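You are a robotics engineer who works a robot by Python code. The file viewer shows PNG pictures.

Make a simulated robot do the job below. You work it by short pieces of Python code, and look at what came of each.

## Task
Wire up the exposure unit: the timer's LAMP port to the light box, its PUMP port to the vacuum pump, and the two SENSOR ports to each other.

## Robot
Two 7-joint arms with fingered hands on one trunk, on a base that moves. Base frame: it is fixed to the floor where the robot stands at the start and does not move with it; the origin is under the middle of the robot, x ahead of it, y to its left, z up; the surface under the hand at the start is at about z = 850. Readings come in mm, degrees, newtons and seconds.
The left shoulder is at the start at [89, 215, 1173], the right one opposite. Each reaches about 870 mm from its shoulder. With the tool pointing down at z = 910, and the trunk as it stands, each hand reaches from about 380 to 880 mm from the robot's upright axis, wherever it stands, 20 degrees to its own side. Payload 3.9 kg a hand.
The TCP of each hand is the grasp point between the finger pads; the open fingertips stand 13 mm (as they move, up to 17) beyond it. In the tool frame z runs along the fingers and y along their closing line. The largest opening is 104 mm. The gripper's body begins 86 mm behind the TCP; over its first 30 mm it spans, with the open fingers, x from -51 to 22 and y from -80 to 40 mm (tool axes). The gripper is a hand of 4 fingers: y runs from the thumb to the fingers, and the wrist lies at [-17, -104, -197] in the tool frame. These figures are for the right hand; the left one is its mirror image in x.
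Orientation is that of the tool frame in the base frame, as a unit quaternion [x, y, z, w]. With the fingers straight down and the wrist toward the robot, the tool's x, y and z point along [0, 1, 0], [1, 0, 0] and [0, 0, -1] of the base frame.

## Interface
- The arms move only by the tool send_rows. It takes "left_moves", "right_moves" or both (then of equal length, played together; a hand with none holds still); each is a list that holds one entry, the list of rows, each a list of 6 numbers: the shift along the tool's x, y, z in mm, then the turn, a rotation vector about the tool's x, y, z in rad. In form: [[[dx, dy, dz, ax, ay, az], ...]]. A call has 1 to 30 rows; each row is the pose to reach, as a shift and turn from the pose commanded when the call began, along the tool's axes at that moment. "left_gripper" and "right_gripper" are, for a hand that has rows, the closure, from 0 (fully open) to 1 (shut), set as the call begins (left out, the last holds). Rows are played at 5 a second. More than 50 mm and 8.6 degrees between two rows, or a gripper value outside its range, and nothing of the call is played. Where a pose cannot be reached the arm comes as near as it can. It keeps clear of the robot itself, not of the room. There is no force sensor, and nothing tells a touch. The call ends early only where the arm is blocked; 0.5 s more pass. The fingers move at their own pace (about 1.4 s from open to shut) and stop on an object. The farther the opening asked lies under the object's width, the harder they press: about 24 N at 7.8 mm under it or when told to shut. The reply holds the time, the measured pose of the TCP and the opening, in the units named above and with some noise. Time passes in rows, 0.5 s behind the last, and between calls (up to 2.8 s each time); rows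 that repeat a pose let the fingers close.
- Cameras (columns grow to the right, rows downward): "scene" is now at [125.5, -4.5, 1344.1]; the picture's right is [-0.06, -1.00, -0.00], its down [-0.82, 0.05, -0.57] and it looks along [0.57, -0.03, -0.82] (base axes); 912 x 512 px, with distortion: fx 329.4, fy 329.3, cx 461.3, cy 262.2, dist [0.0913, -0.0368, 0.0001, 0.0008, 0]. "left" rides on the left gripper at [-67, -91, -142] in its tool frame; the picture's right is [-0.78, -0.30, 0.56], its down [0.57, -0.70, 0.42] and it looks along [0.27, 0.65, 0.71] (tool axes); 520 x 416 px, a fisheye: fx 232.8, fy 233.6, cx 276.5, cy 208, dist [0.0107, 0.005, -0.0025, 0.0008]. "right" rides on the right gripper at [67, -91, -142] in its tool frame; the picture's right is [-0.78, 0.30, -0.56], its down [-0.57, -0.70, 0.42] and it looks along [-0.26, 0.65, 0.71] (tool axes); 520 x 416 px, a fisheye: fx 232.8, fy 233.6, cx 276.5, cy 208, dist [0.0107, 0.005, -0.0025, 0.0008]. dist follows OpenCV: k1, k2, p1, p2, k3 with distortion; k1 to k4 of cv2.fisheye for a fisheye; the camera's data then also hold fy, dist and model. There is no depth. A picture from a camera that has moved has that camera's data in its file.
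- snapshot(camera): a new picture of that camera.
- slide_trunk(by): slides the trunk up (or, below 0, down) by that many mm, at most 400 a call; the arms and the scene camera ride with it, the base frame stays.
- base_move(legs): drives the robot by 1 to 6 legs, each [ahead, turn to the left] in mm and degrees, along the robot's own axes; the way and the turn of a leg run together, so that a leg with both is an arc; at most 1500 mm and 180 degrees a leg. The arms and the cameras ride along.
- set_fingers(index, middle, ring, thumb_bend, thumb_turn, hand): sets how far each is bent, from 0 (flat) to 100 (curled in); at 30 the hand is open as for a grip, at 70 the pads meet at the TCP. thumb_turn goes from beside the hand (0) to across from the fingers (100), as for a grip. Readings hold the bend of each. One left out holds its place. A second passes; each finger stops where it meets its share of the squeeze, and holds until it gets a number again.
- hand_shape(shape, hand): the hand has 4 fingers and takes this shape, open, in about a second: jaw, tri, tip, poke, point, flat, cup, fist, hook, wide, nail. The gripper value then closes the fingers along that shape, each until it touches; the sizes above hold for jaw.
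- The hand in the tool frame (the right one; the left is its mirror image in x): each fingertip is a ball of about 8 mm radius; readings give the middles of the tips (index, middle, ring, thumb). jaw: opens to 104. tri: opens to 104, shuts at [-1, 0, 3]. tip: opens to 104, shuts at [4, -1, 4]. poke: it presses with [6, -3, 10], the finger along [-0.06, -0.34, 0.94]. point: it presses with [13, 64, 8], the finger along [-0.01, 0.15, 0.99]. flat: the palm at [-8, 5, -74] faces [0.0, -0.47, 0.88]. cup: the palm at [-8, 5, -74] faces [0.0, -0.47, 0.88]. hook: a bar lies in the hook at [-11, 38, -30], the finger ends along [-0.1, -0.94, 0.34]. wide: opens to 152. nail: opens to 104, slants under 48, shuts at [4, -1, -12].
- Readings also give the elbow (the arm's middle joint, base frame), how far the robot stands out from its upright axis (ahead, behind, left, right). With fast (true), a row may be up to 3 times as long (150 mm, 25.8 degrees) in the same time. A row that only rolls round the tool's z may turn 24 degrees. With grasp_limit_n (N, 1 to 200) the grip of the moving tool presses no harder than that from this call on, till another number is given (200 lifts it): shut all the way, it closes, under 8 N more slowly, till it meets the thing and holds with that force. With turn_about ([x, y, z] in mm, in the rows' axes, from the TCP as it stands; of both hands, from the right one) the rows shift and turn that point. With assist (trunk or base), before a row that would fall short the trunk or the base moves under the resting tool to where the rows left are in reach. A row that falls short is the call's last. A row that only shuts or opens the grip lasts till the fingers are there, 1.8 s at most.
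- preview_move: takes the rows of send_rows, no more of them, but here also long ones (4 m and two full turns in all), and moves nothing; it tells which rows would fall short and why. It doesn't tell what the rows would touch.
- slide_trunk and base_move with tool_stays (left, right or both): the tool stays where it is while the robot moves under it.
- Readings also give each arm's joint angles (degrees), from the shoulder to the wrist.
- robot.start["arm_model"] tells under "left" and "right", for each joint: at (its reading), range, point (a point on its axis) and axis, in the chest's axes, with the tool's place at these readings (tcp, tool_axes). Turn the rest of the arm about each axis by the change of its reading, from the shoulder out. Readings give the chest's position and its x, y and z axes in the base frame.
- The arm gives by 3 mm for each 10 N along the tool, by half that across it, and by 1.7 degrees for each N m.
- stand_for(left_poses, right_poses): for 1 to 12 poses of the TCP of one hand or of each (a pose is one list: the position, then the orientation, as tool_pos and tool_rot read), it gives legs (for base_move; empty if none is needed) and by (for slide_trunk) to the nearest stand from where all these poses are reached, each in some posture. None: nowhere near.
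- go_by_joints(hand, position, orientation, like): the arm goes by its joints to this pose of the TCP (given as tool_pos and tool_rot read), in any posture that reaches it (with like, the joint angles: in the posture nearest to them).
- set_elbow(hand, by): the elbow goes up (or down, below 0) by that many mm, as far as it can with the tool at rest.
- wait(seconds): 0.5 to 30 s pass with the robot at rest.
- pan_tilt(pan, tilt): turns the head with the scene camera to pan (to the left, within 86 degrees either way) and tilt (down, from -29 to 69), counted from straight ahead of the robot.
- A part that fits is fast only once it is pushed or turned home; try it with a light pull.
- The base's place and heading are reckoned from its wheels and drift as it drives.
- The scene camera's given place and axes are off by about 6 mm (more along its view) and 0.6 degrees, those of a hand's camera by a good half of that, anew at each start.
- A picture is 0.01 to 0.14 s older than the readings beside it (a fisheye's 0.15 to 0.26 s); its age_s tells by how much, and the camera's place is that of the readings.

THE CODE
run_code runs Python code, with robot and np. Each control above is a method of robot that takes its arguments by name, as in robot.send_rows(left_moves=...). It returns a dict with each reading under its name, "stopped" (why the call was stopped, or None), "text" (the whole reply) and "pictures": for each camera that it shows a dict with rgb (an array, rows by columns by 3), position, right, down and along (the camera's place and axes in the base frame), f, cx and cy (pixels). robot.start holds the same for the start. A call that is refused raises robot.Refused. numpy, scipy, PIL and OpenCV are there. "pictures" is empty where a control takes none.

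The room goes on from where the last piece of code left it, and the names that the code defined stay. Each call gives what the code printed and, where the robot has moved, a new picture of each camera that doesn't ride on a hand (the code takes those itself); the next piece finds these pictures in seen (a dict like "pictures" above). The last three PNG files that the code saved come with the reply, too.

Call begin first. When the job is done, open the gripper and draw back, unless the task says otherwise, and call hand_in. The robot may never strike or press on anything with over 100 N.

Request:
begin()

```text
The code runs in /workdir/runs/start0.
clock: 0.0
left_tool_pos: [483.0, -38.3, 1236.0]
left_tool_rot: [0.708, 0.707, 0.0, 0.0]
left_gripper_width: 103.6
left_shape: jaw
left_bend: [30.0, 30.0, 30.0, 30.0, 98.0]
left_fingertips: [[-12.2, 59.0, 3.3], [11.2, 60.0, 4.8], [35.8, 60.1, -0.4], [-0.7, -59.9, 1.1]]
left_joint angles: [109.6, 45.5, -55.3, 89.3, -99.7, 103.3, -114.7]
left_elbow: [334.8, 294.6, 1307.8]
right_tool_pos: [366.5, -448.7, 1135.0]
right_tool_rot: [0.707, 0.707, 0.0, 0.0]
right_gripper_width: 103.5
right_shape: jaw
right_bend: [30.0, 30.0, 30.0, 30.0, 98.0]
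right_fingertips: [[13.1, 59.0, 2.7], [-11.2, 60.0, 4.4], [-35.2, 59.1, 0.3], [0.1, -59.6, 1.2]]
right_joint angles: [-3.4, 62.3, 55.3, 133.4, 82.6, -112.1, 20.4]
right_elbow: [72.8, -490.5, 1030.7]
trunk travel left (down, up): [-600.0, 340.0]
robot x, y, heading: [-0.1, -5.3, -0.1]
stands out: [560.0, 235.0, 366.0, 561.0]
chest position: [0.7, -0.3, 1146.9]
chest axes: [[1.0, 0.0, -0.0001], [0.0, 1.0, 0.0001], [0.0001, -0.0001, 1.0]]
head pan, tilt: [-3.3, 55.0]
at 0 s; pictures: scene
```

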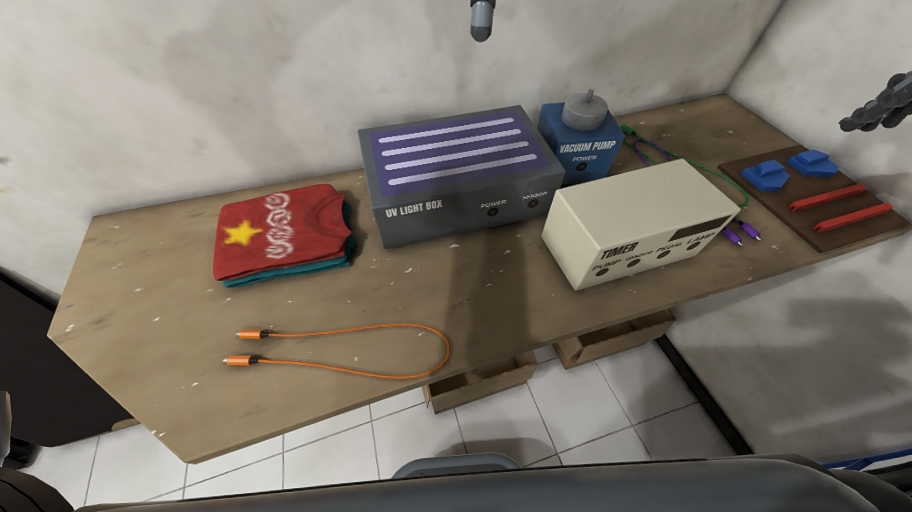

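```python
import numpy as np, cv2, os
from PIL import Image
s=robot.start
print(s.keys())
for k,v in s.items():
    if k not in('pictures','text'): print(k,v)
for c,p in s['pictures'].items():
    print(c,{k:(v if k!='rgb' else v.shape) for k,v in p.items()})
im=Image.fromarray(s['pictures']['scene']['rgb'])
im.crop((500,70,850,310)).resize((1400,960),Image.LANCZOS).save('a.png')
print([x for x in dir(robot) if not x.startswith('_')])
```

```text
dict_keys(['stopped', 'text', 'clock', 'left_tool_pos', 'left_tool_rot', 'left_gripper_width', 'left_shape', 'left_bend', 'left_fingertips', 'left_joint angles', 'left_elbow', 'right_tool_pos', 'right_tool_rot', 'right_gripper_width', 'right_shape', 'right_bend', 'right_fingertips', 'right_joint angles', 'right_elbow', 'trunk travel left (down, up)', 'robot x, y, heading', 'stands out', 'chest position', 'chest axes', 'head pan, tilt', 'pictures', 'arm_model'])
stopped None
clock 0.0
left_tool_pos [483.0, -38.3, 1236.0]
left_tool_rot [0.708, 0.707, 0.0, 0.0]
left_gripper_width 103.6
left_shape jaw
left_bend [30.0, 30.0, 30.0, 30.0, 98.0]
left_fingertips [[-12.2, 59.0, 3.3], [11.2, 60.0, 4.8], [35.8, 60.1, -0.4], [-0.7, -59.9, 1.1]]
left_joint angles [109.6, 45.5, -55.3, 89.3, -99.7, 103.3, -114.7]
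left_elbow [334.8, 294.6, 1307.8]
right_tool_pos [366.5, -448.7, 1135.0]
right_tool_rot [0.707, 0.707, 0.0, 0.0]
right_gripper_width 103.5
right_shape jaw
right_bend [30.0, 30.0, 30.0, 30.0, 98.0]
right_fingertips [[13.1, 59.0, 2.7], [-11.2, 60.0, 4.4], [-35.2, 59.1, 0.3], [0.1, -59.6, 1.2]]
right_joint angles [-3.4, 62.3, 55.3, 133.4, 82.6, -112.1, 20.4]
right_elbow [72.8, -490.5, 1030.7]
trunk travel left (down, up) [-600.0, 340.0]
robot x, y, heading [-0.1, -5.3, -0.1]
stands out [560.0, 235.0, 366.0, 561.0]
chest position [0.7, -0.3, 1146.9]
chest axes [[1.0, 0.0, -0.0001], [0.0, 1.0, 0.0001], [0.0001, -0.0001, 1.0]]
head pan, tilt [-3.3, 55.0]
arm_model {'left': {'at': [109.61, 45.49, -55.31, 89.28, -99.74, 103.3, -114.71], 'range': [[-66.0, 170.0], [-23.0, 147.0], [-147.0, 147.0], [2.0, 144.0], [-164.0, 164.0], [-115.0, 115.0], [-172.0, 172.0]], 'point': [[69.8, 153.7, 0.1], [89.2, 215.1, 26.3], [161.1, 246.8, 62.9], [334.3, 294.4, 161.0], [379.3, 209.2, 220.2], [377.9, -21.4, 285.9], [411.0, -21.4, 242.0]], 'axis': [[0.0, -0.9554, -0.2954], [-0.3357, -0.2783, 0.8999], [-0.8293, -0.3657, -0.4224], [0.5302, -0.2767, -0.8014], [-0.1867, 0.884, -0.4287], [0.7254, 0.4183, 0.5467], [-0.6018, 0.0, 0.7986]], 'slides': [False, False, False, False, False, False, False], 'tcp': [482.3, -38.2, 89.4], 'tool_axes': [[-0.0002, 1.0, -0.0001], [1.0, 0.0002, 0.0], [0.0, -0.0001, -1.0]]}, 'right': {'at': [-3.36, 62.31, 55.26, 133.4, 82.63, -112.13, 20.44], 'range': [[-66.0, 170.0], [-23.0, 147.0], [-147.0, 147.0], [2.0, 144.0], [-164.0, 164.0], [-115.0, 115.0], [-172.0, 172.0]], 'point': [[69.8, -153.4, 0.1], [68.6, -222.9, 0.1], [65.0, -299.7, -40.1], [74.6, -490.5, -113.1], [137.0, -482.4, -19.2], [262.2, -465.1, 184.6], [295.3, -465.1, 140.7]], 'axis': [[0.0, -0.9553, 0.2957], [-0.9983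, 0.0173, 0.0559], [-0.0413, -0.8852, -0.4634], [-0.7968, -0.2506, 0.5499], [0.4664, 0.3235, 0.8233], [0.2788, -0.937, 0.2102], [0.6019, -0.0001, -0.7986]], 'slides': [False, False, False, False, False, False, False], 'tcp': [366.7, -448.3, -11.9], 'tool_axes': [[0.0001, 1.0, 0.0], [1.0, -0.0001, 0.0001], [0.0001, 0.0, -1.0]]}}
scene {'position': array([ 125.5,   -4.5, 1344.1]), 'right': array([-5.770e-02, -9.983e-01, -1.000e-04]), 'down': array([-0.818 ,  0.0473, -0.5733]), 'along': array([ 0.5723, -0.0329, -0.8194]), 'f': 329.4, 'cx': 461.3, 'cy': 262.2, 'fy': 329.3, 'dist': array([ 0.0913, -0.0368,  0.0001,  0.0008,  0.    ]), 'model': 'radial', 'age_s': 0.018, 'rgb': (512, 912, 3)}
right {'position': array([ 275.7, -382.1, 1278.6]), 'right': array([ 0.2961, -0.7753,  0.5579]), 'down': array([-0.7017, -0.5729, -0.4236]), 'along': array([ 0.6481, -0.2661, -0.7136]), 'f': 232.8, 'cx': 276.5, 'cy': 208.0, 'fy': 233.6, 'dist': array([ 0.0107,  0.005 , -0.0025,  0.0008]), 'model': 'fisheye', 'age_s': 0.207, 'rgb': (416, 520, 3)}
left {'position': array([ 392. , -105.9, 1378. ]), 'right': array([-0.2941, -0.7761, -0.5578]), 'down': array([-0.7016,  0.5716, -0.4254]), 'along': array([ 0.649 ,  0.2663, -0.7127]), 'f': 232.8, 'cx': 276.5, 'cy': 208.0, 'fy': 233.6, 'dist': array([ 0.0107,  0.005 , -0.0025,  0.0008]), 'model': 'fisheye', 'age_s': 0.243, 'rgb': (416, 520, 3)}
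['Refused', 'start']
at 0 s; pictures: a.png
```

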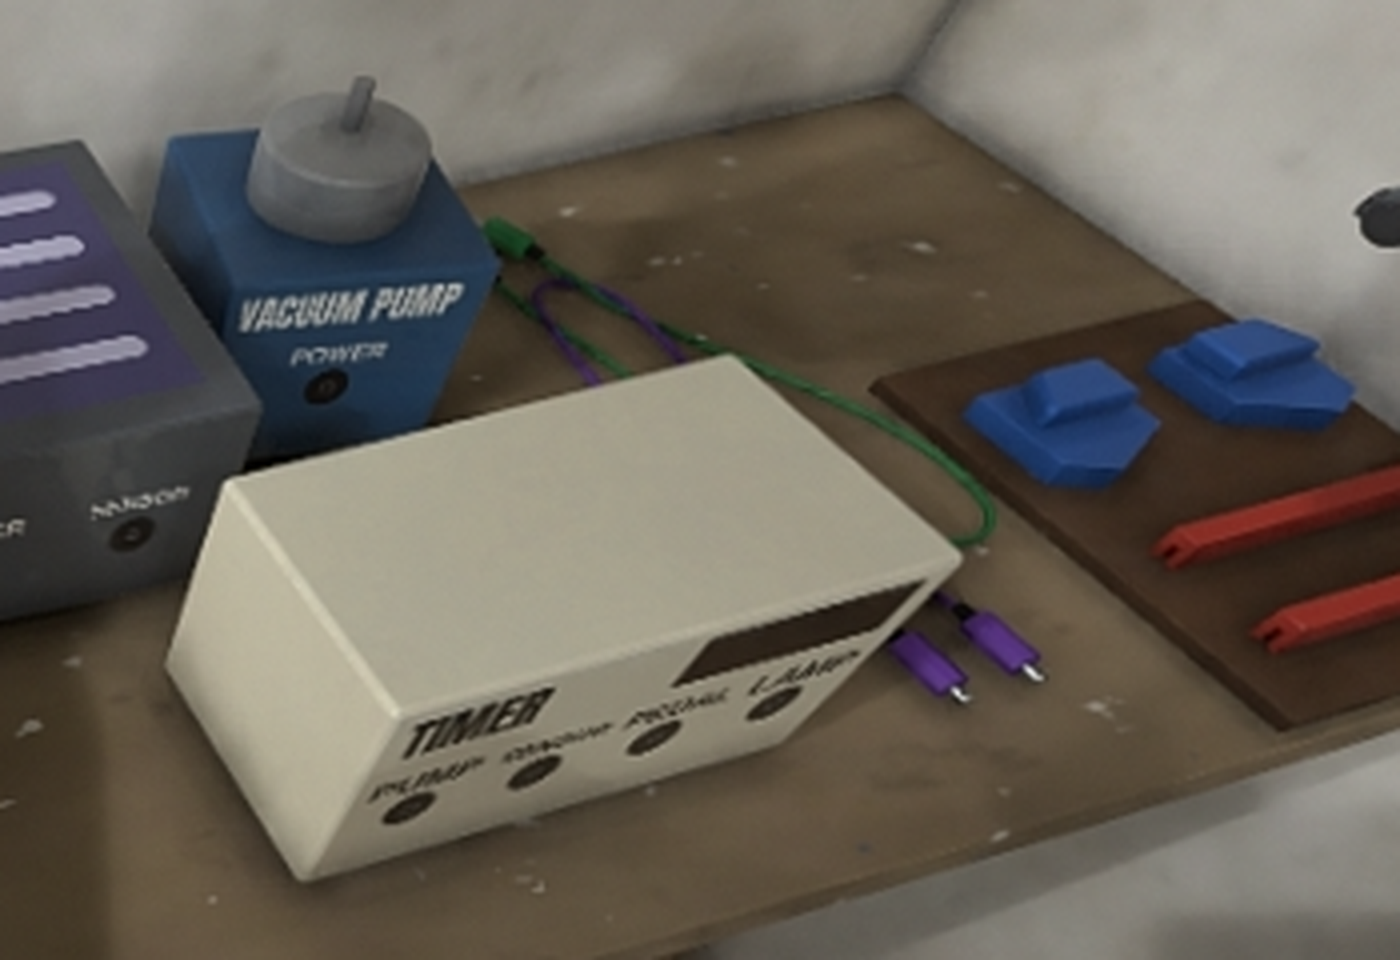

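```python
from scipy.spatial.transform import Rotation as Rot
np.set_printoptions(precision=1,suppress=True,linewidth=150)
def ray(p,u,v):
    K=np.array([[p['f'],0,p['cx']],[0,p.get('fy',p['f']),p['cy']],[0,0,1.]])
    pt=np.array([[[u,v]]],float)
    if p['model']=='fisheye':
        x=(u-p['cx'])/p['f']; y=(v-p['cy'])/p['fy']; td=np.hypot(x,y); th=td; k=p['dist']
        for _ in range(20):
            th=td/(1+k[0]*th**2+k[1]*th**4+k[2]*th**6+k[3]*th**8)
        d=np.array([np.sin(th)*x/max(td,1e-9),np.sin(th)*y/max(td,1e-9),np.cos(th)])
    else:
        x,y=cv2.undistortPointsIter(pt,K,np.array(p['dist'],float),None,None,(3,50,1e-9))[0,0]
        d=np.array([x,y,1.])
    d=d[0]*p['right']+d[1]*p['down']+d[2]*p['along']
    return np.array(p['position'],float),d/np.linalg.norm(d)
def proj(p,P):
    P=np.atleast_2d(np.array(P,float))-p['position']
    c=np.stack([P@p['right'],P@p['down'],P@p['along']],1)
    k=p['dist']
    if p['model']=='fisheye':
        r=np.hypot(c[:,0],c[:,1]); th=np.arctan2(r,c[:,2]); td=th*(1+k[0]*th**2+k[1]*th**4+k[2]*th**6+k[3]*th**8)
        x=td*c[:,0]/np.maximum(r,1e-9); y=td*c[:,1]/np.maximum(r,1e-9)
    else:
        a=c[:,0]/c[:,2]; b=c[:,1]/c[:,2]; r2=a*a+b*b; g=1+k[0]*r2+k[1]*r2**2+k[4]*r2**3
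        x=a*g+2*k[2]*a*b+k[3]*(r2+2*a*a); y=b*g+k[2]*(r2+2*b*b)+2*k[3]*a*b
    return np.stack([x*p['f']+p['cx'],y*p['fy']+p['cy']],1).squeeze()
def onz(p,u,v,z=850):
    o,d=ray(p,u,v); return o+d*(z-o[2])/d[2]
def onplane(p,u,v,P0,n):
    o,d=ray(p,u,v); return o+d*((np.array(P0)-o)@n)/(d@n)
def tri(obs):
    A=np.zeros((3,3));b=np.zeros(3);rs=[]
    for p,u,v in obs:
        o,d=ray(p,u,v);M=np.eye(3)-np.outer(d,d);A+=M;b+=M@o;rs.append((o,M))
    X=np.linalg.solve(A,b)
    return X,[round(float(np.linalg.norm(M@(X-o))),1) for o,M in rs]
def save(p,name,box=None,sc=2,grid=0):
    im=Image.fromarray(p['rgb'] if isinstance(p,dict) else p)
    if box is None: box=(0,0,im.width,im.height)
    im=im.crop(box); im=im.resize((int(im.width*sc),int(im.height*sc)),Image.BICUBIC)
    if grid:
        from PIL import ImageDraw
        d=ImageDraw.Draw(im)
        for u in range((box[0]//grid+1)*grid,box[2],grid):
            x=(u+.5-box[0])*sc; d.line([(x,0),(x,8)],fill='yellow'); d.text((x+2,8),str(u),fill='yellow')
        for v in range((box[1]//grid+1)*grid,box[3],grid):
            y=(v+.5-box[1])*sc; d.line([(0,y),(8,y)],fill='yellow'); d.text((10,y-5),str(v),fill='yellow')
    im.save(name)
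S0=s['pictures']['scene']
save(s['pictures']['left'],'l.png');save(s['pictures']['right'],'r.png')
for n,(u,v) in dict(tFL=(190,463),tL=(48,335),tBL=(94,215),tBR=(725,93),tFR=(912,228),timerFL=(576,290),timerBL=(541,236),timerFR=(696,256),lbFL=(385,248),lbFR=(548,215),o1=(250,335),o2=(238,360),oloop=(449,350),p1=(732,235),p2=(750,230),g1=(627,130),gloop=(747,200),shirt=(225,287),shirt2=(354,263),board=(718,167),board2=(821,251)).items():
    print(n,onz(S0,u,v))
```

```text
tFL [187.1 328.7 850. ]
tL [372.4 609.6 850. ]
tBL [621.8 673.4 850. ]
tBR [ 976.1 -751.9  850. ]
tFR [ 500.1 -870.   850. ]
timerFL [ 401.3 -216.7  850. ]
timerBL [ 523.2 -181.1  850. ]
timerFR [ 459.9 -444.2  850. ]
lbFL [511.4 116.9 850. ]
lbFR [ 576.5 -205.5  850. ]
o1 [352.5 309.3 850. ]
o2 [314.2 314.1 850. ]
oloop [307.5   4.  850. ]
p1 [ 503.2 -529.2  850. ]
p2 [ 512.9 -567.1  850. ]
g1 [ 840.6 -450.6  850. ]
gloop [ 589.2 -602.9  850. ]
shirt [442.7 376.  850. ]
shirt2 [480.1 169.9 850. ]
board [ 690.7 -595.7  850. ]
board2 [ 458.1 -661.3  850. ]
at 0 s; pictures: l.png, r.png
```

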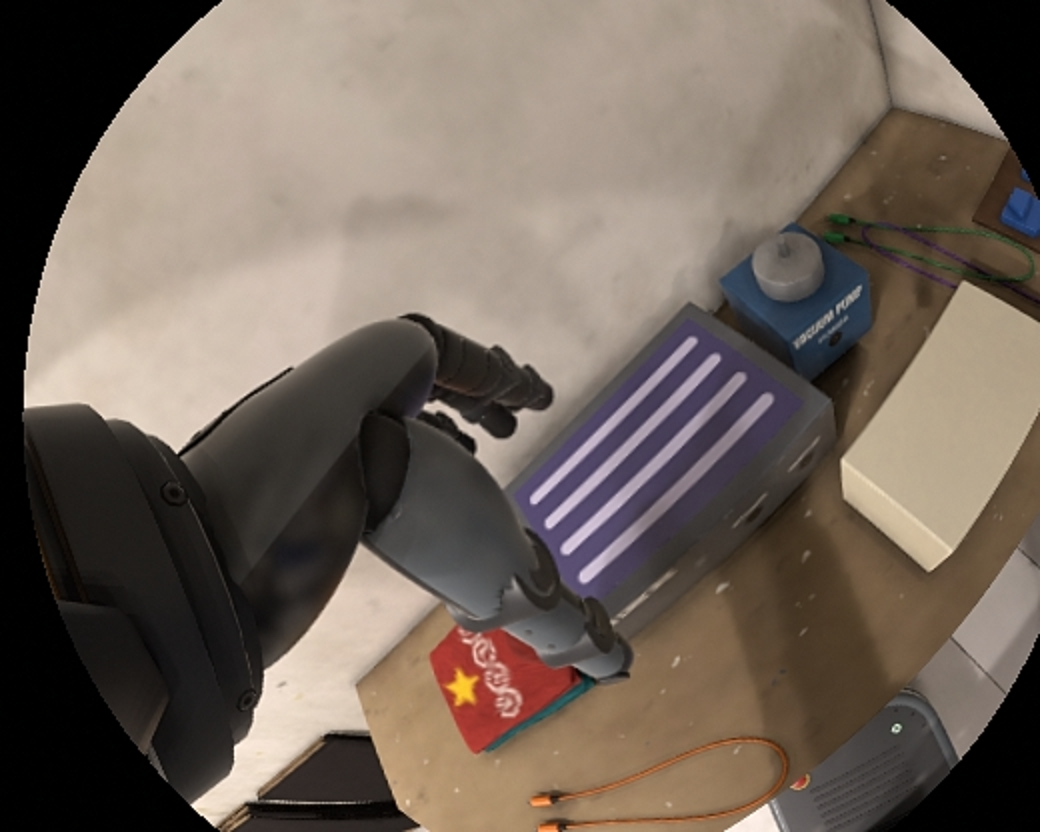

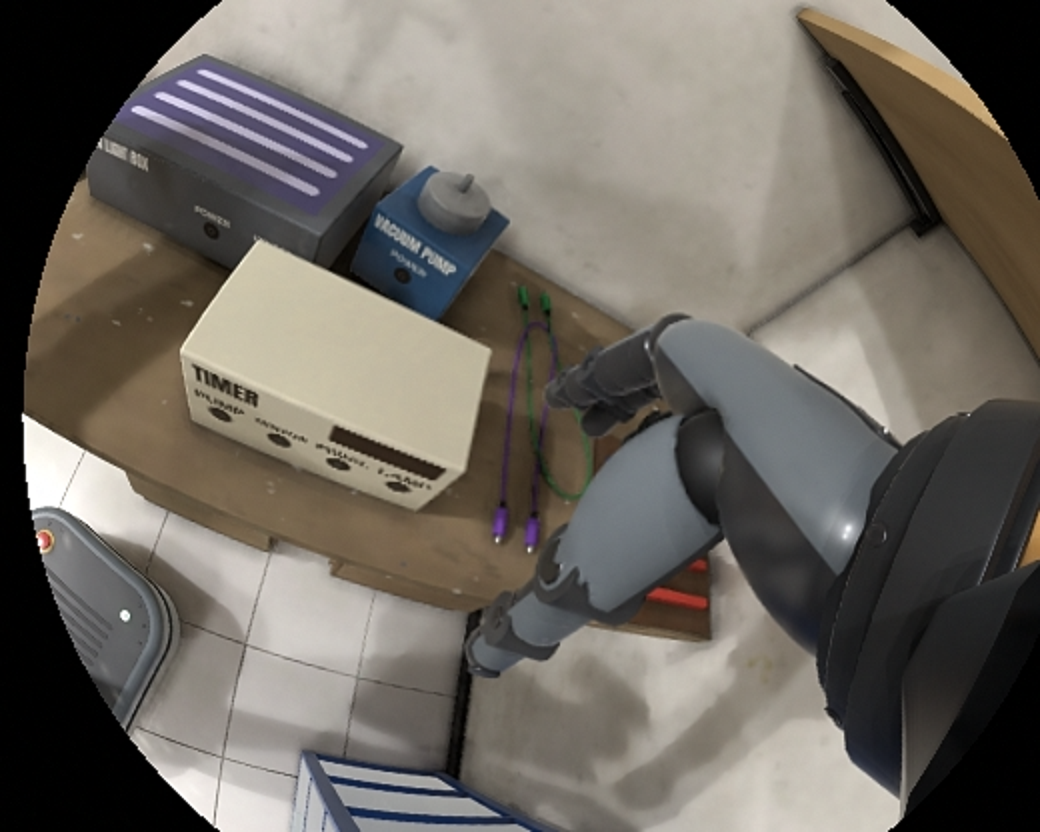

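```python
R0=s['pictures']['right'];L0=s['pictures']['left']
r=robot.pan_tilt(pan=-60,tilt=30); A1=r['pictures']['scene']; save(A1,'a.png',sc=1.5)
r=robot.pan_tilt(pan=60,tilt=40); A2=r['pictures']['scene']; save(A2,'b.png',sc=1.5)
r=robot.pan_tilt(pan=-70,tilt=69); A3=r['pictures']['scene']; save(A3,'c.png',sc=1.5)
r=robot.pan_tilt(pan=-30,tilt=45); A4=r['pictures']['scene']
print(r['text'])
```

```text
Traceback (most recent call last):
  File "code3", line 3, in <module>
    r=robot.pan_tilt(pan=-60,tilt=30); A1=r['pictures']['scene']; save(A1,'a.png',sc=1.5)
                                          ~~~~~~~~~~~~~^^^^^^^^^
KeyError: 'scene'
at 2 s; pictures: scene
```

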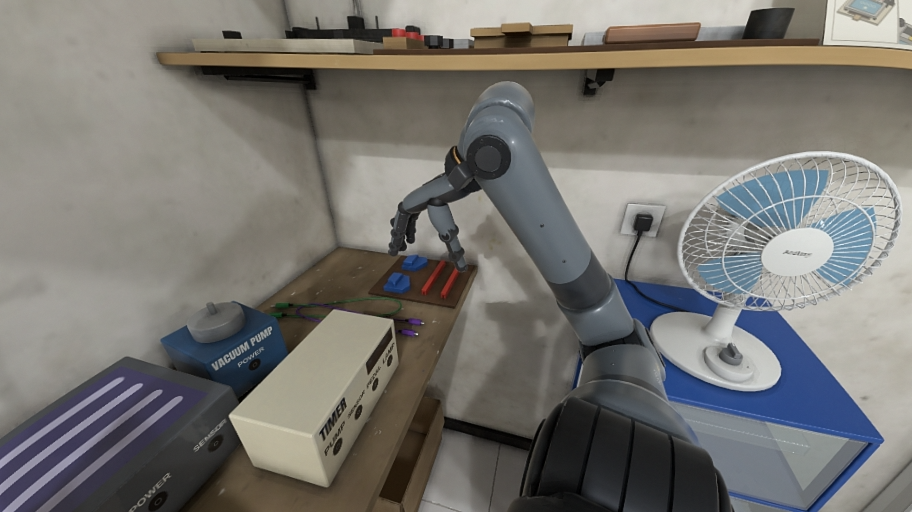

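```python
A1=seen['scene']
def snap(c): return robot.snapshot(camera=c)['pictures'][c]
r=robot.pan_tilt(pan=70,tilt=40); A2=snap('scene'); save(A2,'b.png',sc=1.5)
r=robot.pan_tilt(pan=-80,tilt=60); A3=snap('scene'); save(A3,'c.png',sc=1.5)
r=robot.pan_tilt(pan=-30,tilt=45); A4=snap('scene')
print(r['text'])
```

```text
clock: 8.5
left_tool_pos: [483.0, -38.3, 1236.0]
left_tool_rot: [0.708, 0.707, 0.0, 0.0]
left_gripper_width: 103.6
left_shape: jaw
left_bend: [30.0, 30.0, 30.0, 30.0, 98.0]
left_fingertips: [[-12.2, 59.0, 3.3], [11.2, 60.0, 4.8], [35.8, 60.1, -0.4], [-0.7, -59.9, 1.1]]
left_joint angles: [109.6, 45.5, -55.3, 89.3, -99.7, 103.3, -114.7]
left_elbow: [334.8, 294.6, 1307.8]
right_tool_pos: [366.5, -448.7, 1135.0]
right_tool_rot: [0.707, 0.707, 0.0, 0.0]
right_gripper_width: 103.5
right_shape: jaw
right_bend: [30.0, 30.0, 30.0, 30.0, 98.0]
right_fingertips: [[13.1, 59.0, 2.7], [-11.2, 60.0, 4.4], [-35.2, 59.1, 0.3], [0.1, -59.6, 1.2]]
right_joint angles: [-3.4, 62.3, 55.3, 133.4, 82.6, -112.1, 20.4]
right_elbow: [72.8, -490.5, 1030.7]
trunk travel left (down, up): [-600.0, 340.0]
robot x, y, heading: [-0.1, -5.3, -0.1]
stands out: [560.0, 235.0, 366.0, 561.0]
chest position: [0.6, -0.3, 1146.9]
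chest axes: [[1.0, 0.0, -0.0001], [0.0, 1.0, 0.0002], [0.0001, -0.0002, 1.0]]
head pan, tilt: [-30.1, 45.0]
at 8 s; pictures: scene, b.png, c.png
```

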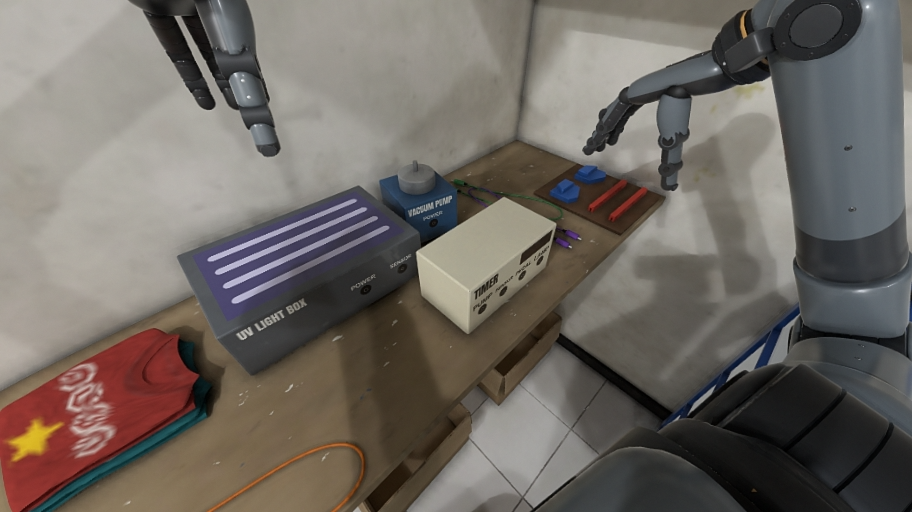

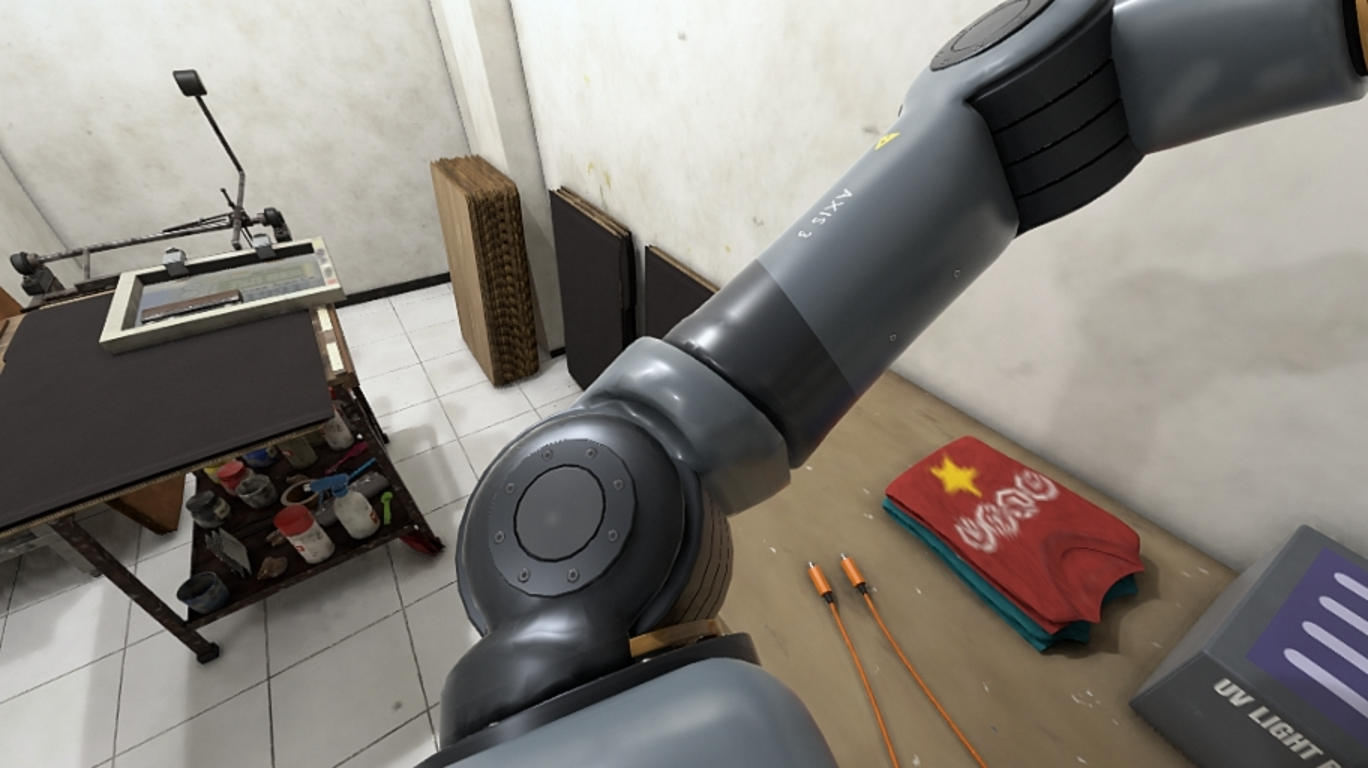

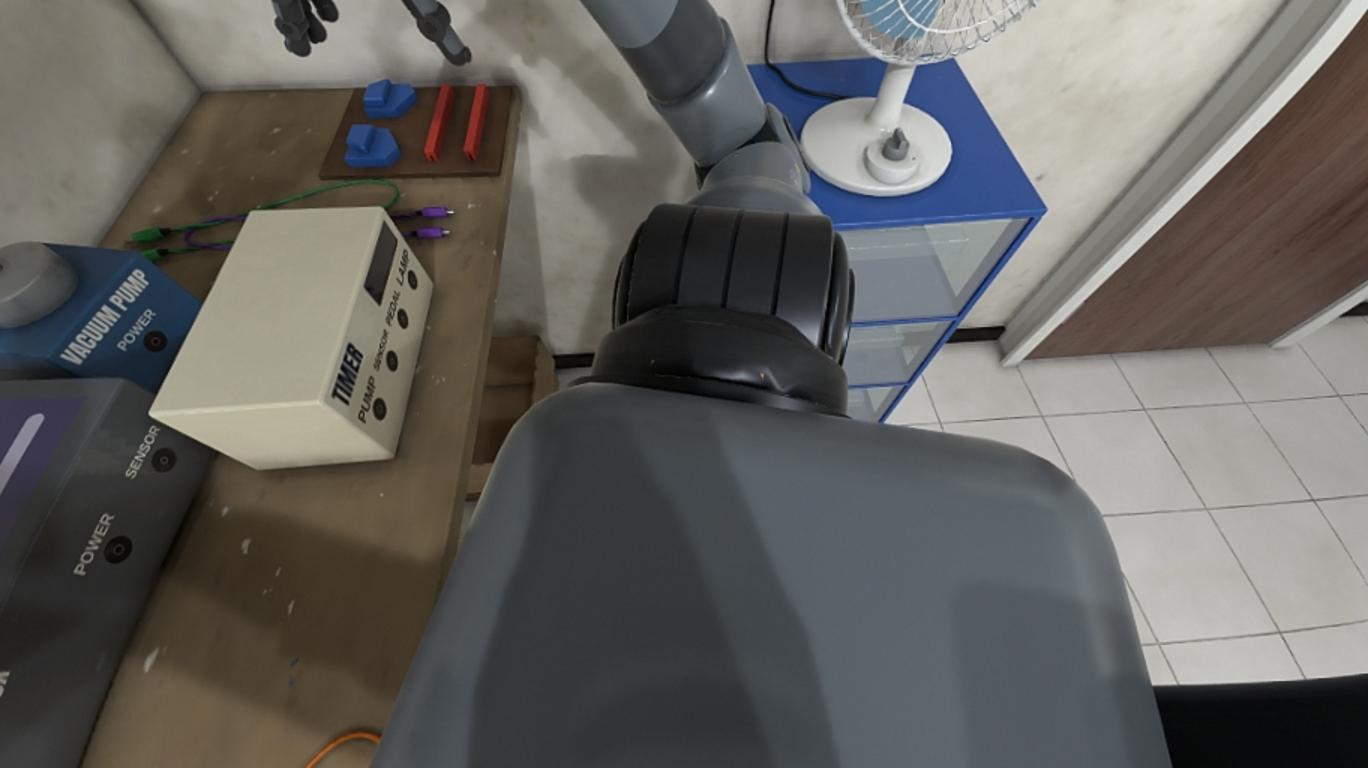

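```python
def h(u,v,sc=2): return (u+.5)/sc-.5,(v+.5)/sc-.5
P={}
for n,a,b in [('tPUMP',(602,271.5),(221,414)),('tSENS',(633.5,262.5),(280,440)),('tPED',(663,254),(338,463)),('tLAMP',(693,245.5),(398,486)),('lPOW',(493,211.5),(211,230)),('pPOW',(581,166),(402,275)),
  ('timTFL',(599.5,249),(181,352)),('timTFR',(740,209),(467,470)),('timTBL',(556,191),(259,240)),('timTBR',(682,158.5),(491,350)),('timBFR',(696,256),(418,510)),('pumpTFR',(624,136),(468,267)),('pumpTFL',(557.5,141),(378,207)),('pumpTBL',(541,104),(428,166)),('lbTBR',(520,105.5),(403,147)),('lbTBL',(358,129),(207,55)),('lbTFR',(565,172),(320,238)),('pp1',(732,235.5),(500,523)),('pp2',(750,230),(532,532)),('g1',(627,129.5),(546,305))]:
    X,e=tri([(S0,*a),(R0,*h(*b))]);P[n]=X;print(n,X,e)
X,e=tri([(S0,533,203),(L0,*h(806,462))]);print(X,e)
X,e=tri([(S0,250,335),(L0,*h(542,800))]);print(X,e)
save(R0,'a.png',(190,120,330,300),6,10)
save(L0,'b.png',(390,85,520,170),9,10)
save(A3,'c.png',(60,100,320,200),5,10)
```

```text
tPUMP [ 407.9 -249.6  890.7] [2.4, 2.4]
tSENS [ 422.9 -305.6  889.8] [2.6, 2.6]
tPED [ 437.6 -359.   889.4] [2.4, 2.4]
tLAMP [ 452.9 -415.3  888.1] [2.5, 2.5]
lPOW [552.1 -88.7 891.3] [1.5, 1.5]
pPOW [ 671.7 -285.2  886.5] [2.2, 2.2]
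timTFL [ 399.6 -217.5  964.5] [2.2, 2.2]
timTFR [ 466.3 -450.3  958.9] [2.3, 2.3]
timTBL [ 524.3 -183.2  962.6] [0.9, 0.9]
timTBR [ 590.1 -416.2  958.6] [2.1, 2.1]
timBFR [ 461.5 -448.9  844.8] [1.7, 1.7]
pumpTFR [ 673.2 -346.1  952.6] [0.5, 0.5]
pumpTFL [ 674.4 -222.1  946.7] [2.3, 2.3]
pumpTBL [ 798.5 -212.8  948.7] [2.4, 2.4]
lbTBR [ 799.1 -168.2  948.7] [1.2, 1.2]
lbTBL [732.5 165.2 948.9] [1.9, 1.9]
lbTFR [ 581.2 -214.2  951. ] [1.8, 1.8]
pp1 [ 501.8 -533.9  844.8] [3.6, 3.6]
pp2 [ 513.7 -573.6  844.1] [3.3, 3.3]
g1 [ 861.3 -463.8  835. ] [1.8, 1.8]
[ 567.1 -166.4  895.1] [1.0, 1.0]
[353.1 309.6 848.1] [0.7, 0.7]
at 8 s; pictures: a.png, b.png, c.png
```

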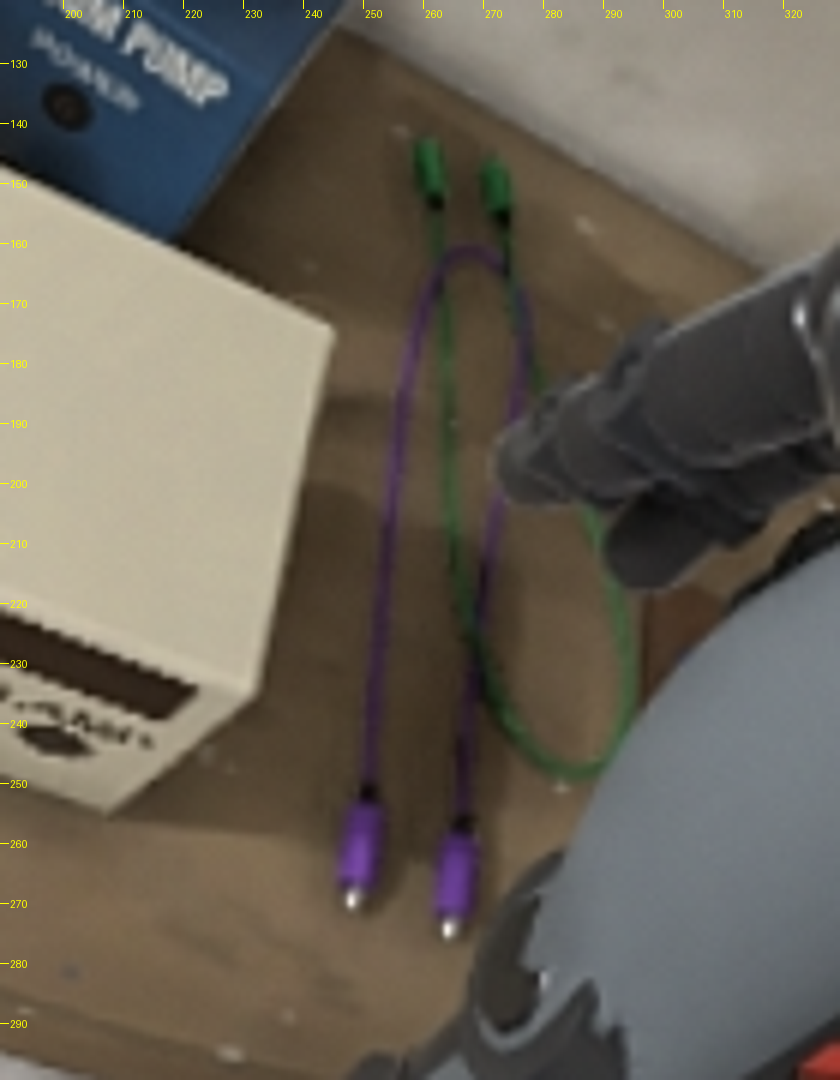

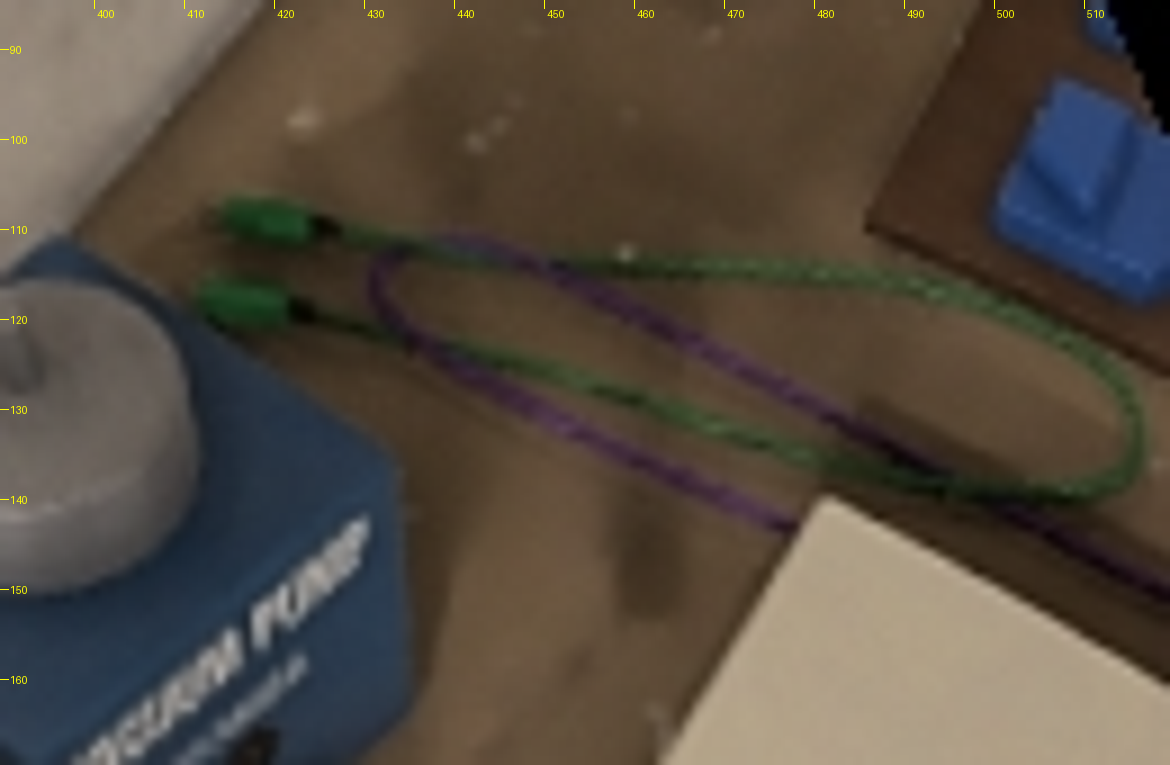

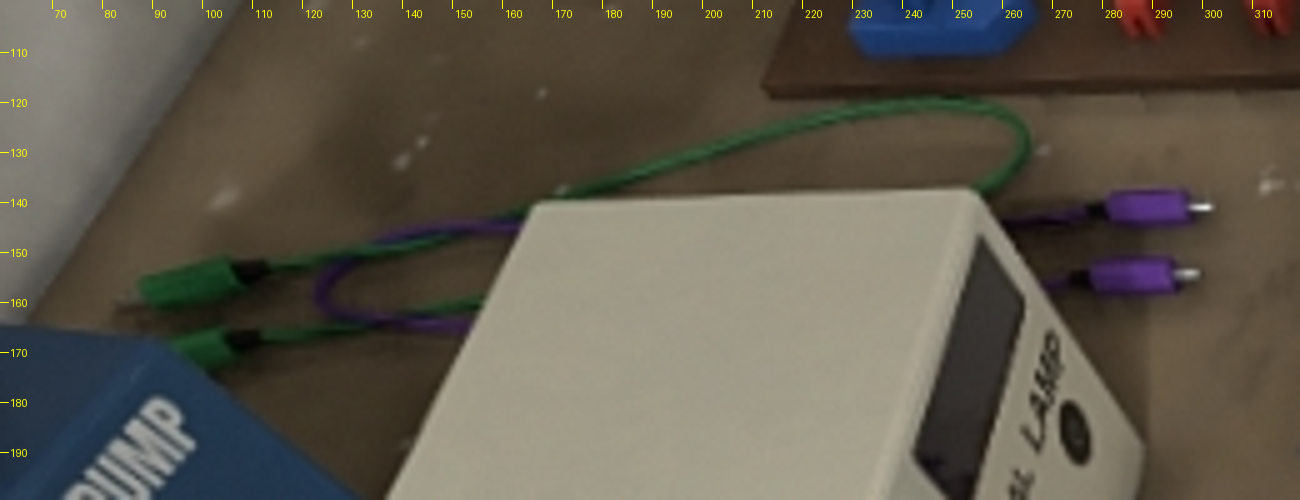

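```python
import time
from scipy.optimize import least_squares
AM=s['arm_model']
ST=dict(robot.wait(seconds=0.5))
def upd(r):
    for k,v in r.items():
        if k not in('pictures',): ST[k]=v
    if r.get('stopped'): print('STOPPED:',r['stopped'])
    return r
def pose(hd): return np.array(ST[hd+'_tool_pos'],float),Rot.from_quat(ST[hd+'_tool_rot']).as_matrix()
def rotm(a,t):
    a=np.array(a,float);a=a/np.linalg.norm(a);K=np.array([[0,-a[2],a[1]],[a[2],0,-a[0]],[-a[1],a[0],0]])
    return np.eye(3)+np.sin(t)*K+(1-np.cos(t))*K@K
def fk(hd,q,chest=None):
    m=AM[hd];R=np.eye(3);t=np.zeros(3);pts=[]
    for i in range(7):
        p=np.array(m['point'][i]);pts.append(R@p+t)
        Ri=rotm(m['axis'][i],np.radians(q[i]-m['at'][i]));ti=p-Ri@p
        t=R@ti+t;R=R@Ri
    cp,cR=chest if chest is not None else (np.array(ST['chest position']),np.array(ST['chest axes']).T)
    return cR@(R@np.array(m['tcp'])+t)+cp, cR@R@np.array(m['tool_axes']).T, np.array(pts)@cR.T+cp
def ik(hd,p,R,q0,chest=None,w=0.02,marg=4):
    rg=np.array(AM[hd]['range']);lo=rg[:,0]+marg;hi=rg[:,1]-marg;mid=rg.mean(1);half=(rg[:,1]-rg[:,0])/2
    def f(q):
        a,B,_=fk(hd,q,chest)
        return np.r_[a-p,200*Rot.from_matrix(B@R.T).as_rotvec(),w*50*((q-mid)/half)**3]
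    so=least_squares(f,np.clip(q0,lo+.1,hi-.1),bounds=(lo,hi),max_nfev=60)
    return so.x,np.linalg.norm(so.fun[:6])
def iks(hd,p,R,n=12,chest=None):
    rg=np.array(AM[hd]['range']);out=[];rs=np.random.RandomState(0)
    for i in range(n):
        q0=np.array(ST[hd+'_joint angles']) if i==0 else rs.uniform(rg[:,0],rg[:,1])
        q,e=ik(hd,p,R,q0,chest)
        if e<1.5 and not any(np.abs(q-o).max()<15 for o in out): out.append(q)
    return out
for hd in('left','right'): print(fk(hd,ST[hd+'_joint angles'])[0],pose(hd)[0])
print(ST['left_tool_rot'],ST['left_tool_pos'])
upd(robot.pan_tilt(pan=-5,tilt=15))
ims=[]
for sh in('tip','nail','tri'):
    r=upd(robot.hand_shape(shape=sh,hand='left'));print(sh,r['left_bend'],r['left_fingertips'])
    a=snap('scene')['rgb'][100:400,330:630]
    r=upd(robot.send_rows(left_moves=[[[0]*6]*6],left_gripper=0.83));print(sh,r['left_gripper_width'],r['left_bend'],r['left_fingertips'])
    b=r['pictures'].get('left') or snap('left')
    ims.append(np.vstack([snap('scene')['rgb'][100:400,330:630],b['rgb'][80:380,120:420]]))
print(r['pictures'].keys())
save(np.hstack(ims),'a.png',sc=1.7)
```

```text
[ 482.7  -38.5 1236.2] [ 482.9  -38.3 1236. ]
[ 367.3 -448.8 1134.9] [ 366.5 -448.7 1135. ]
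[0.708, 0.707, 0.0, 0.0] [482.9, -38.3, 1236.0]
tip [32.0, 90.0, 92.0, 30.0, 98.0] [[-12.2, 57.7, 2.9], [10.7, -3.5, -40.7], [30.1, -7.8, -49.0], [-0.7, -59.9, 1.1]]
tip 17.4 [64.0, 93.0, 95.0, 64.0, 100.0] [[-8.2, 15.2, 3.9], [11.1, -3.2, -45.6], [30.2, -6.8, -53.6], [0.5, -18.1, 1.8]]
nail [32.0, 93.0, 95.0, 35.0, 98.0] [[-12.0, 58.3, 3.3], [11.1, -3.2, -45.6], [30.2, -6.8, -53.6], [0.0, -59.2, 2.4]]
nail 17.5 [73.0, 93.0, 95.0, 50.0, 100.0] [[-8.9, 16.6, -12.0], [11.4, -4.6, -45.8], [30.2, -6.8, -53.6], [-0.5, -16.6, -12.9]]
tri [32.0, 35.0, 95.0, 36.0, 98.0] [[-12.0, 56.7, 3.7], [10.3, 53.6, 3.9], [30.2, -6.8, -53.6], [-0.9, -58.0, 1.5]]
tri 17.2 [64.0, 63.0, 95.0, 63.0, 100.0] [[-8.4, 15.4, 3.7], [10.3, 17.2, 3.7], [30.2, -6.8, -53.6], [0.1, -17.3, 3.0]]
dict_keys([])
at 22 s; pictures: scene, a.png
```

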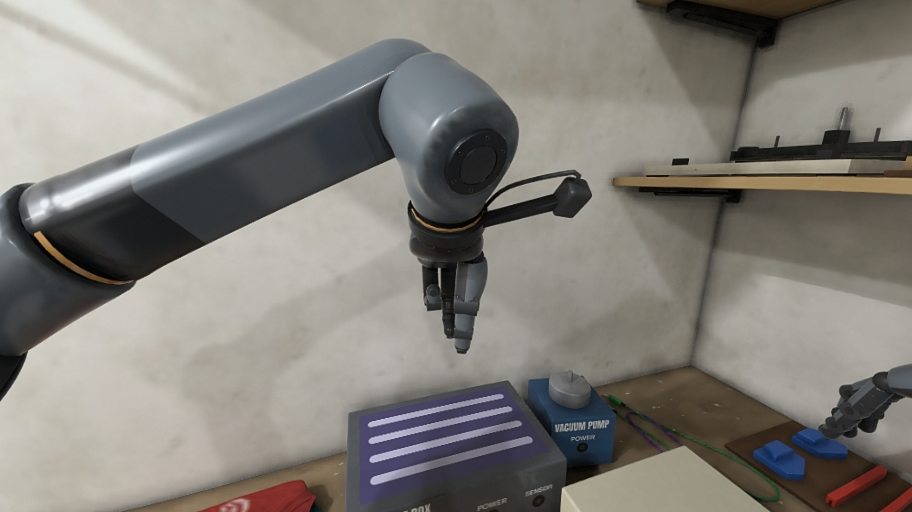

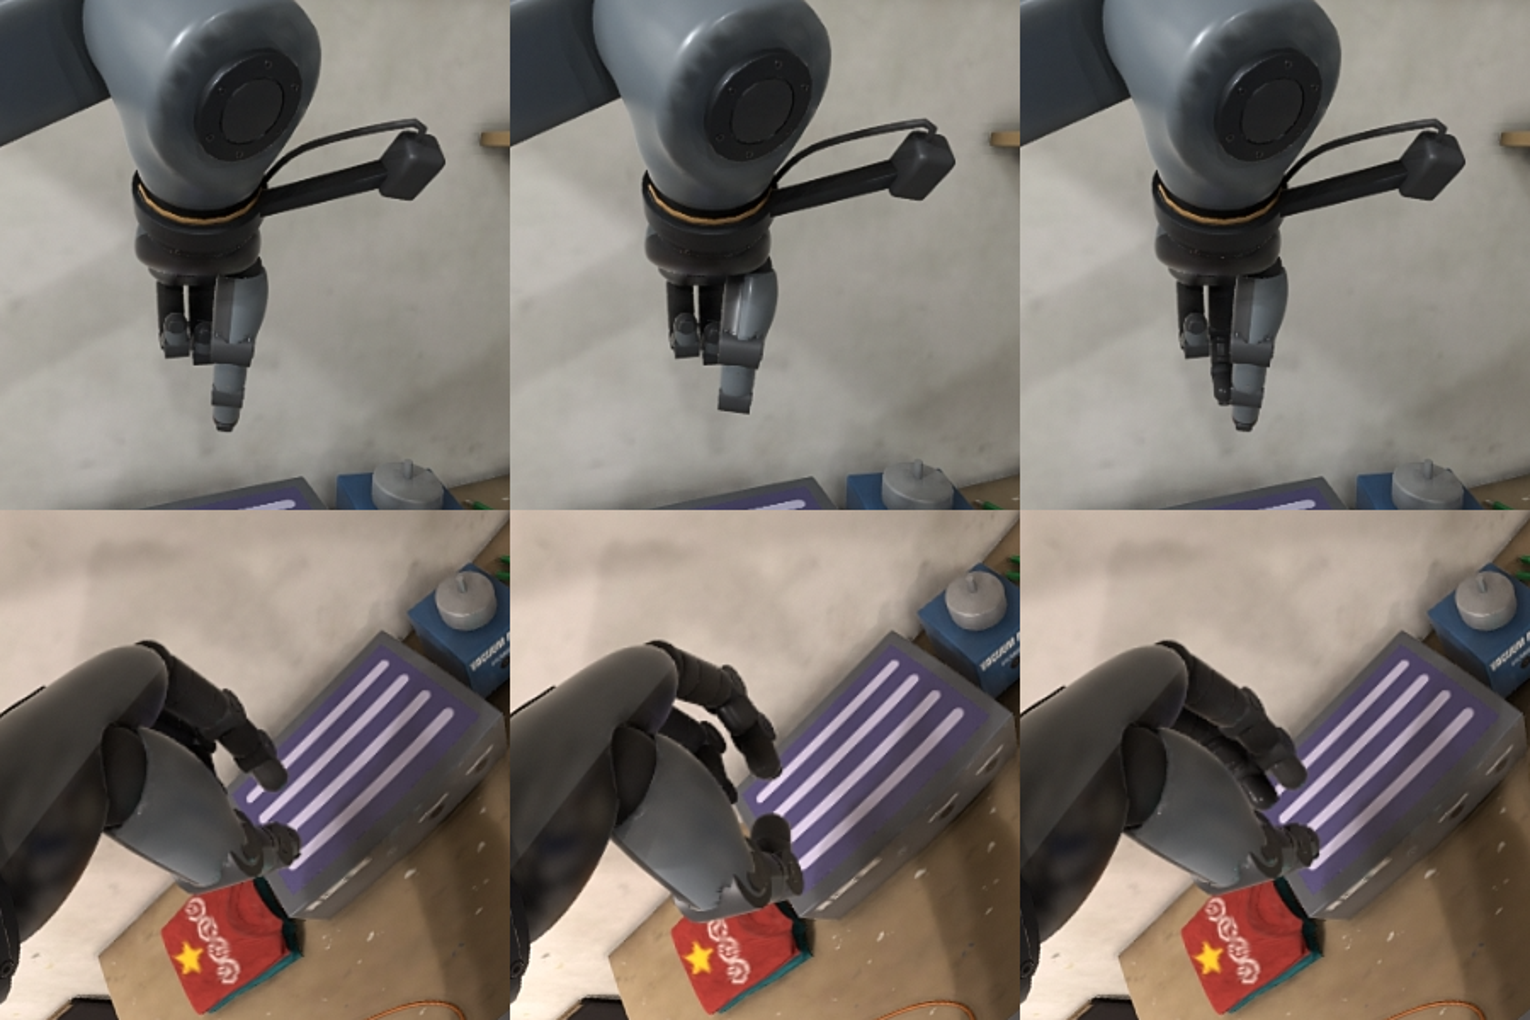

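```python
CMD={hd:pose(hd) for hd in('left','right')}
def mkrows(hd,wps,step=30,astep=6):
    p0,R0_=CMD[hd];rows=[];pa,Ra=p0,R0_
    for p,R in wps:
        p=np.array(p,float);R=Ra if R is None else R
        rv=Rot.from_matrix(Ra.T@R).as_rotvec()
        n=max(1,int(np.ceil(max(np.linalg.norm(p-pa)/step,np.degrees(np.linalg.norm(rv))/astep))))
        for i in range(1,n+1):
            rows.append((pa+(p-pa)*i/n,Ra@Rot.from_rotvec(rv*i/n).as_matrix()))
        pa,Ra=p,R
    return rows
def rel(hd,rows):
    p0,R0_=CMD[hd]
    return [[float(x) for x in np.r_[R0_.T@(p-p0),Rot.from_matrix(R0_.T@R).as_rotvec()]] for p,R in rows]
def path(hd,wps,step=30,astep=6,grip=None,hold=0,verbose=True,**kw):
    rows=mkrows(hd,wps,step,astep);rows+=[rows[-1]]*hold
    while rows:
        ch,rows=rows[:30],rows[30:]
        a={hd+'_moves':[rel(hd,ch)]}
        if grip is not None: a[hd+'_gripper']=grip
        r=upd(robot.send_rows(**a,**kw))
        p,R=pose(hd);e=np.linalg.norm(p-ch[-1][0]);ea=np.degrees(Rot.from_matrix(R.T@ch[-1][1]).magnitude())
        if r['stopped'] or e>12 or ea>5:
            print('OFF',e,ea,r['text'][:600]);CMD[hd]=pose(hd);raise RuntimeError('move ended short')
        CMD[hd]=ch[-1]
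    if verbose: print(hd,'at',p,'err',p-ch[-1][0],round(ea,2),'w',ST[hd+'_gripper_width'],'q',np.array(ST[hd+'_joint angles']),'el',ST[hd+'_elbow'])
    return r
def go(hd,p,R=None,**kw): return path(hd,[(p,R)],**kw)
def prev(hd,wps,step=45,astep=8):
    rows=mkrows(hd,wps,step,astep)
    if len(rows)>30: rows=mkrows(hd,wps,step*3,astep*3)
    r=robot.preview_move(**{hd+'_moves':[rel(hd,rows)]});print(r['text'][:700]);return r
def gj(hd,p,R,like=None):
    a=dict(hand=hd,position=[float(x) for x in p],orientation=[float(x) for x in Rot.from_matrix(R).as_quat()])
    if like is not None:a['like']=[float(x) for x in like]
    r=upd(robot.go_by_joints(**a));CMD[hd]=(np.array(p,float),R)
    print(hd,'at',pose(hd)[0],'q',np.array(ST[hd+'_joint angles']),'el',ST[hd+'_elbow'])
    if np.linalg.norm(pose(hd)[0]-p)>5: CMD[hd]=pose(hd);raise RuntimeError('gj short')
    return r
def sync():
    for hd in CMD: CMD[hd]=pose(hd)
DOWN=np.array([[0,1,0],[1,0,0],[0,0,-1.]]).T
def Rz(a): return rotm([0,0,1],np.radians(a))
def Ry(a): return rotm([0,1,0],np.radians(a))
def Rx(a): return rotm([1,0,0],np.radians(a))
PICS={}
def shot(c,name=None):
    r=upd(robot.snapshot(camera=c));p=dict(r['pictures'][c])
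    p['cam']=c;p['tool']={hd:pose(hd) for hd in('left','right')};p['base']=ST['robot x, y, heading'];p['tips']={hd:np.array(ST[hd+'_fingertips']) for hd in('left','right')}
    if name: PICS[name]=p
    return p
upd(robot.hand_shape(shape='tri',hand='right'))
upd(robot.pan_tilt(pan=-35,tilt=45))
prev('right',[((440,-540,960),Rz(15)@DOWN)])
prev('right',[((400,-480,930),Rz(15)@Ry(-30)@DOWN)])
```

```text
every row is in reach
right fingertips at the last pose, as now bent (base frame): [[494.0, -513.0, 957.0], [501.0, -535.0, 956.0], [441.0, -571.0, 1014.0], [382.0, -555.0, 959.0]]
every row is in reach
right fingertips at the last pose, as now bent (base frame): [[448.0, -455.0, 957.0], [455.0, -476.0, 957.0], [376.0, -517.0, 973.0], [351.0, -493.0, 899.0]]
at 24 s; pictures: scene
```

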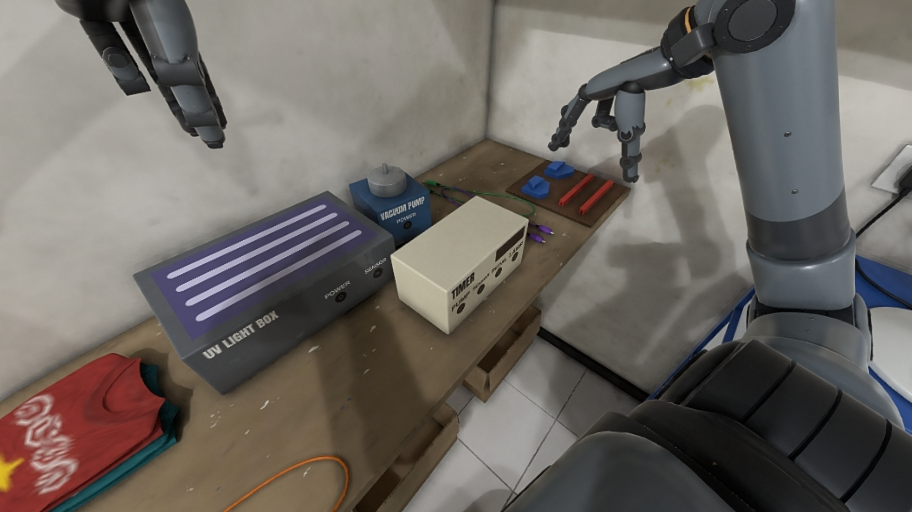

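```python
nn=np.array([np.cos(np.radians(14.5)),np.sin(np.radians(14.5)),0]);uu=np.array([-nn[1],nn[0],0]);ZZ=np.array([0,0,1.])
W=np.array([500,-885,850.])
c=onplane(A1,615,281,W,uu);print('cab back',c, onplane(A3,*h(955,58,1.5),W,uu))
z=c[2]
print('cab front', onz(A3,*h(1046,211,1.5),z), onz(R0,*h(303,752),z), onz(A1,884,439,z))
fb=onz(A1,716,352,z+10);print('fan base',fb,onz(A3,*h(876,147,1.5),z+10))
for uv in[(678,250),(800,152),(901,215),(790,308)]: print('fan',onplane(A1,*uv,fb+uu*80,uu))
print('shelf wall',onplane(A1,312,90,W,uu),onplane(A1,590,95,W,uu))
B=shot('scene')
print('backwall', onz(S0,725,93),onz(S0,94,215))
print('shelf tip',tri([(A1,158,58),(R0,*h(800,12))]))
```

```text
cab back [ 120.2 -983.2  864.4] [ -218.2 -1070.7   858.3]
cab front [-306.5 -695.1  864.4] [ 205.7 -451.5  864.4] [-314.6 -708.5  864.4]
fan base [ -92.4 -786.7  874.4] [ -84.2 -786.8  874.4]
fan [  39.3 -670.  1127.9]
fan [ -47.6 -692.5 1281.7]
fan [-182.4 -727.3 1211.3]
fan [-127.8 -713.2 1049.9]
shelf wall [ 957.8 -766.6 1325.6] [ 269.6 -944.6 1327.1]
backwall [ 976.1 -751.9  850. ] [621.8 673.4 850. ]
shelf tip (array([ 919.7, -430. , 1386.9]), [0.8, 0.8])
at 24 s; pictures: none, as the robot has not moved
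```

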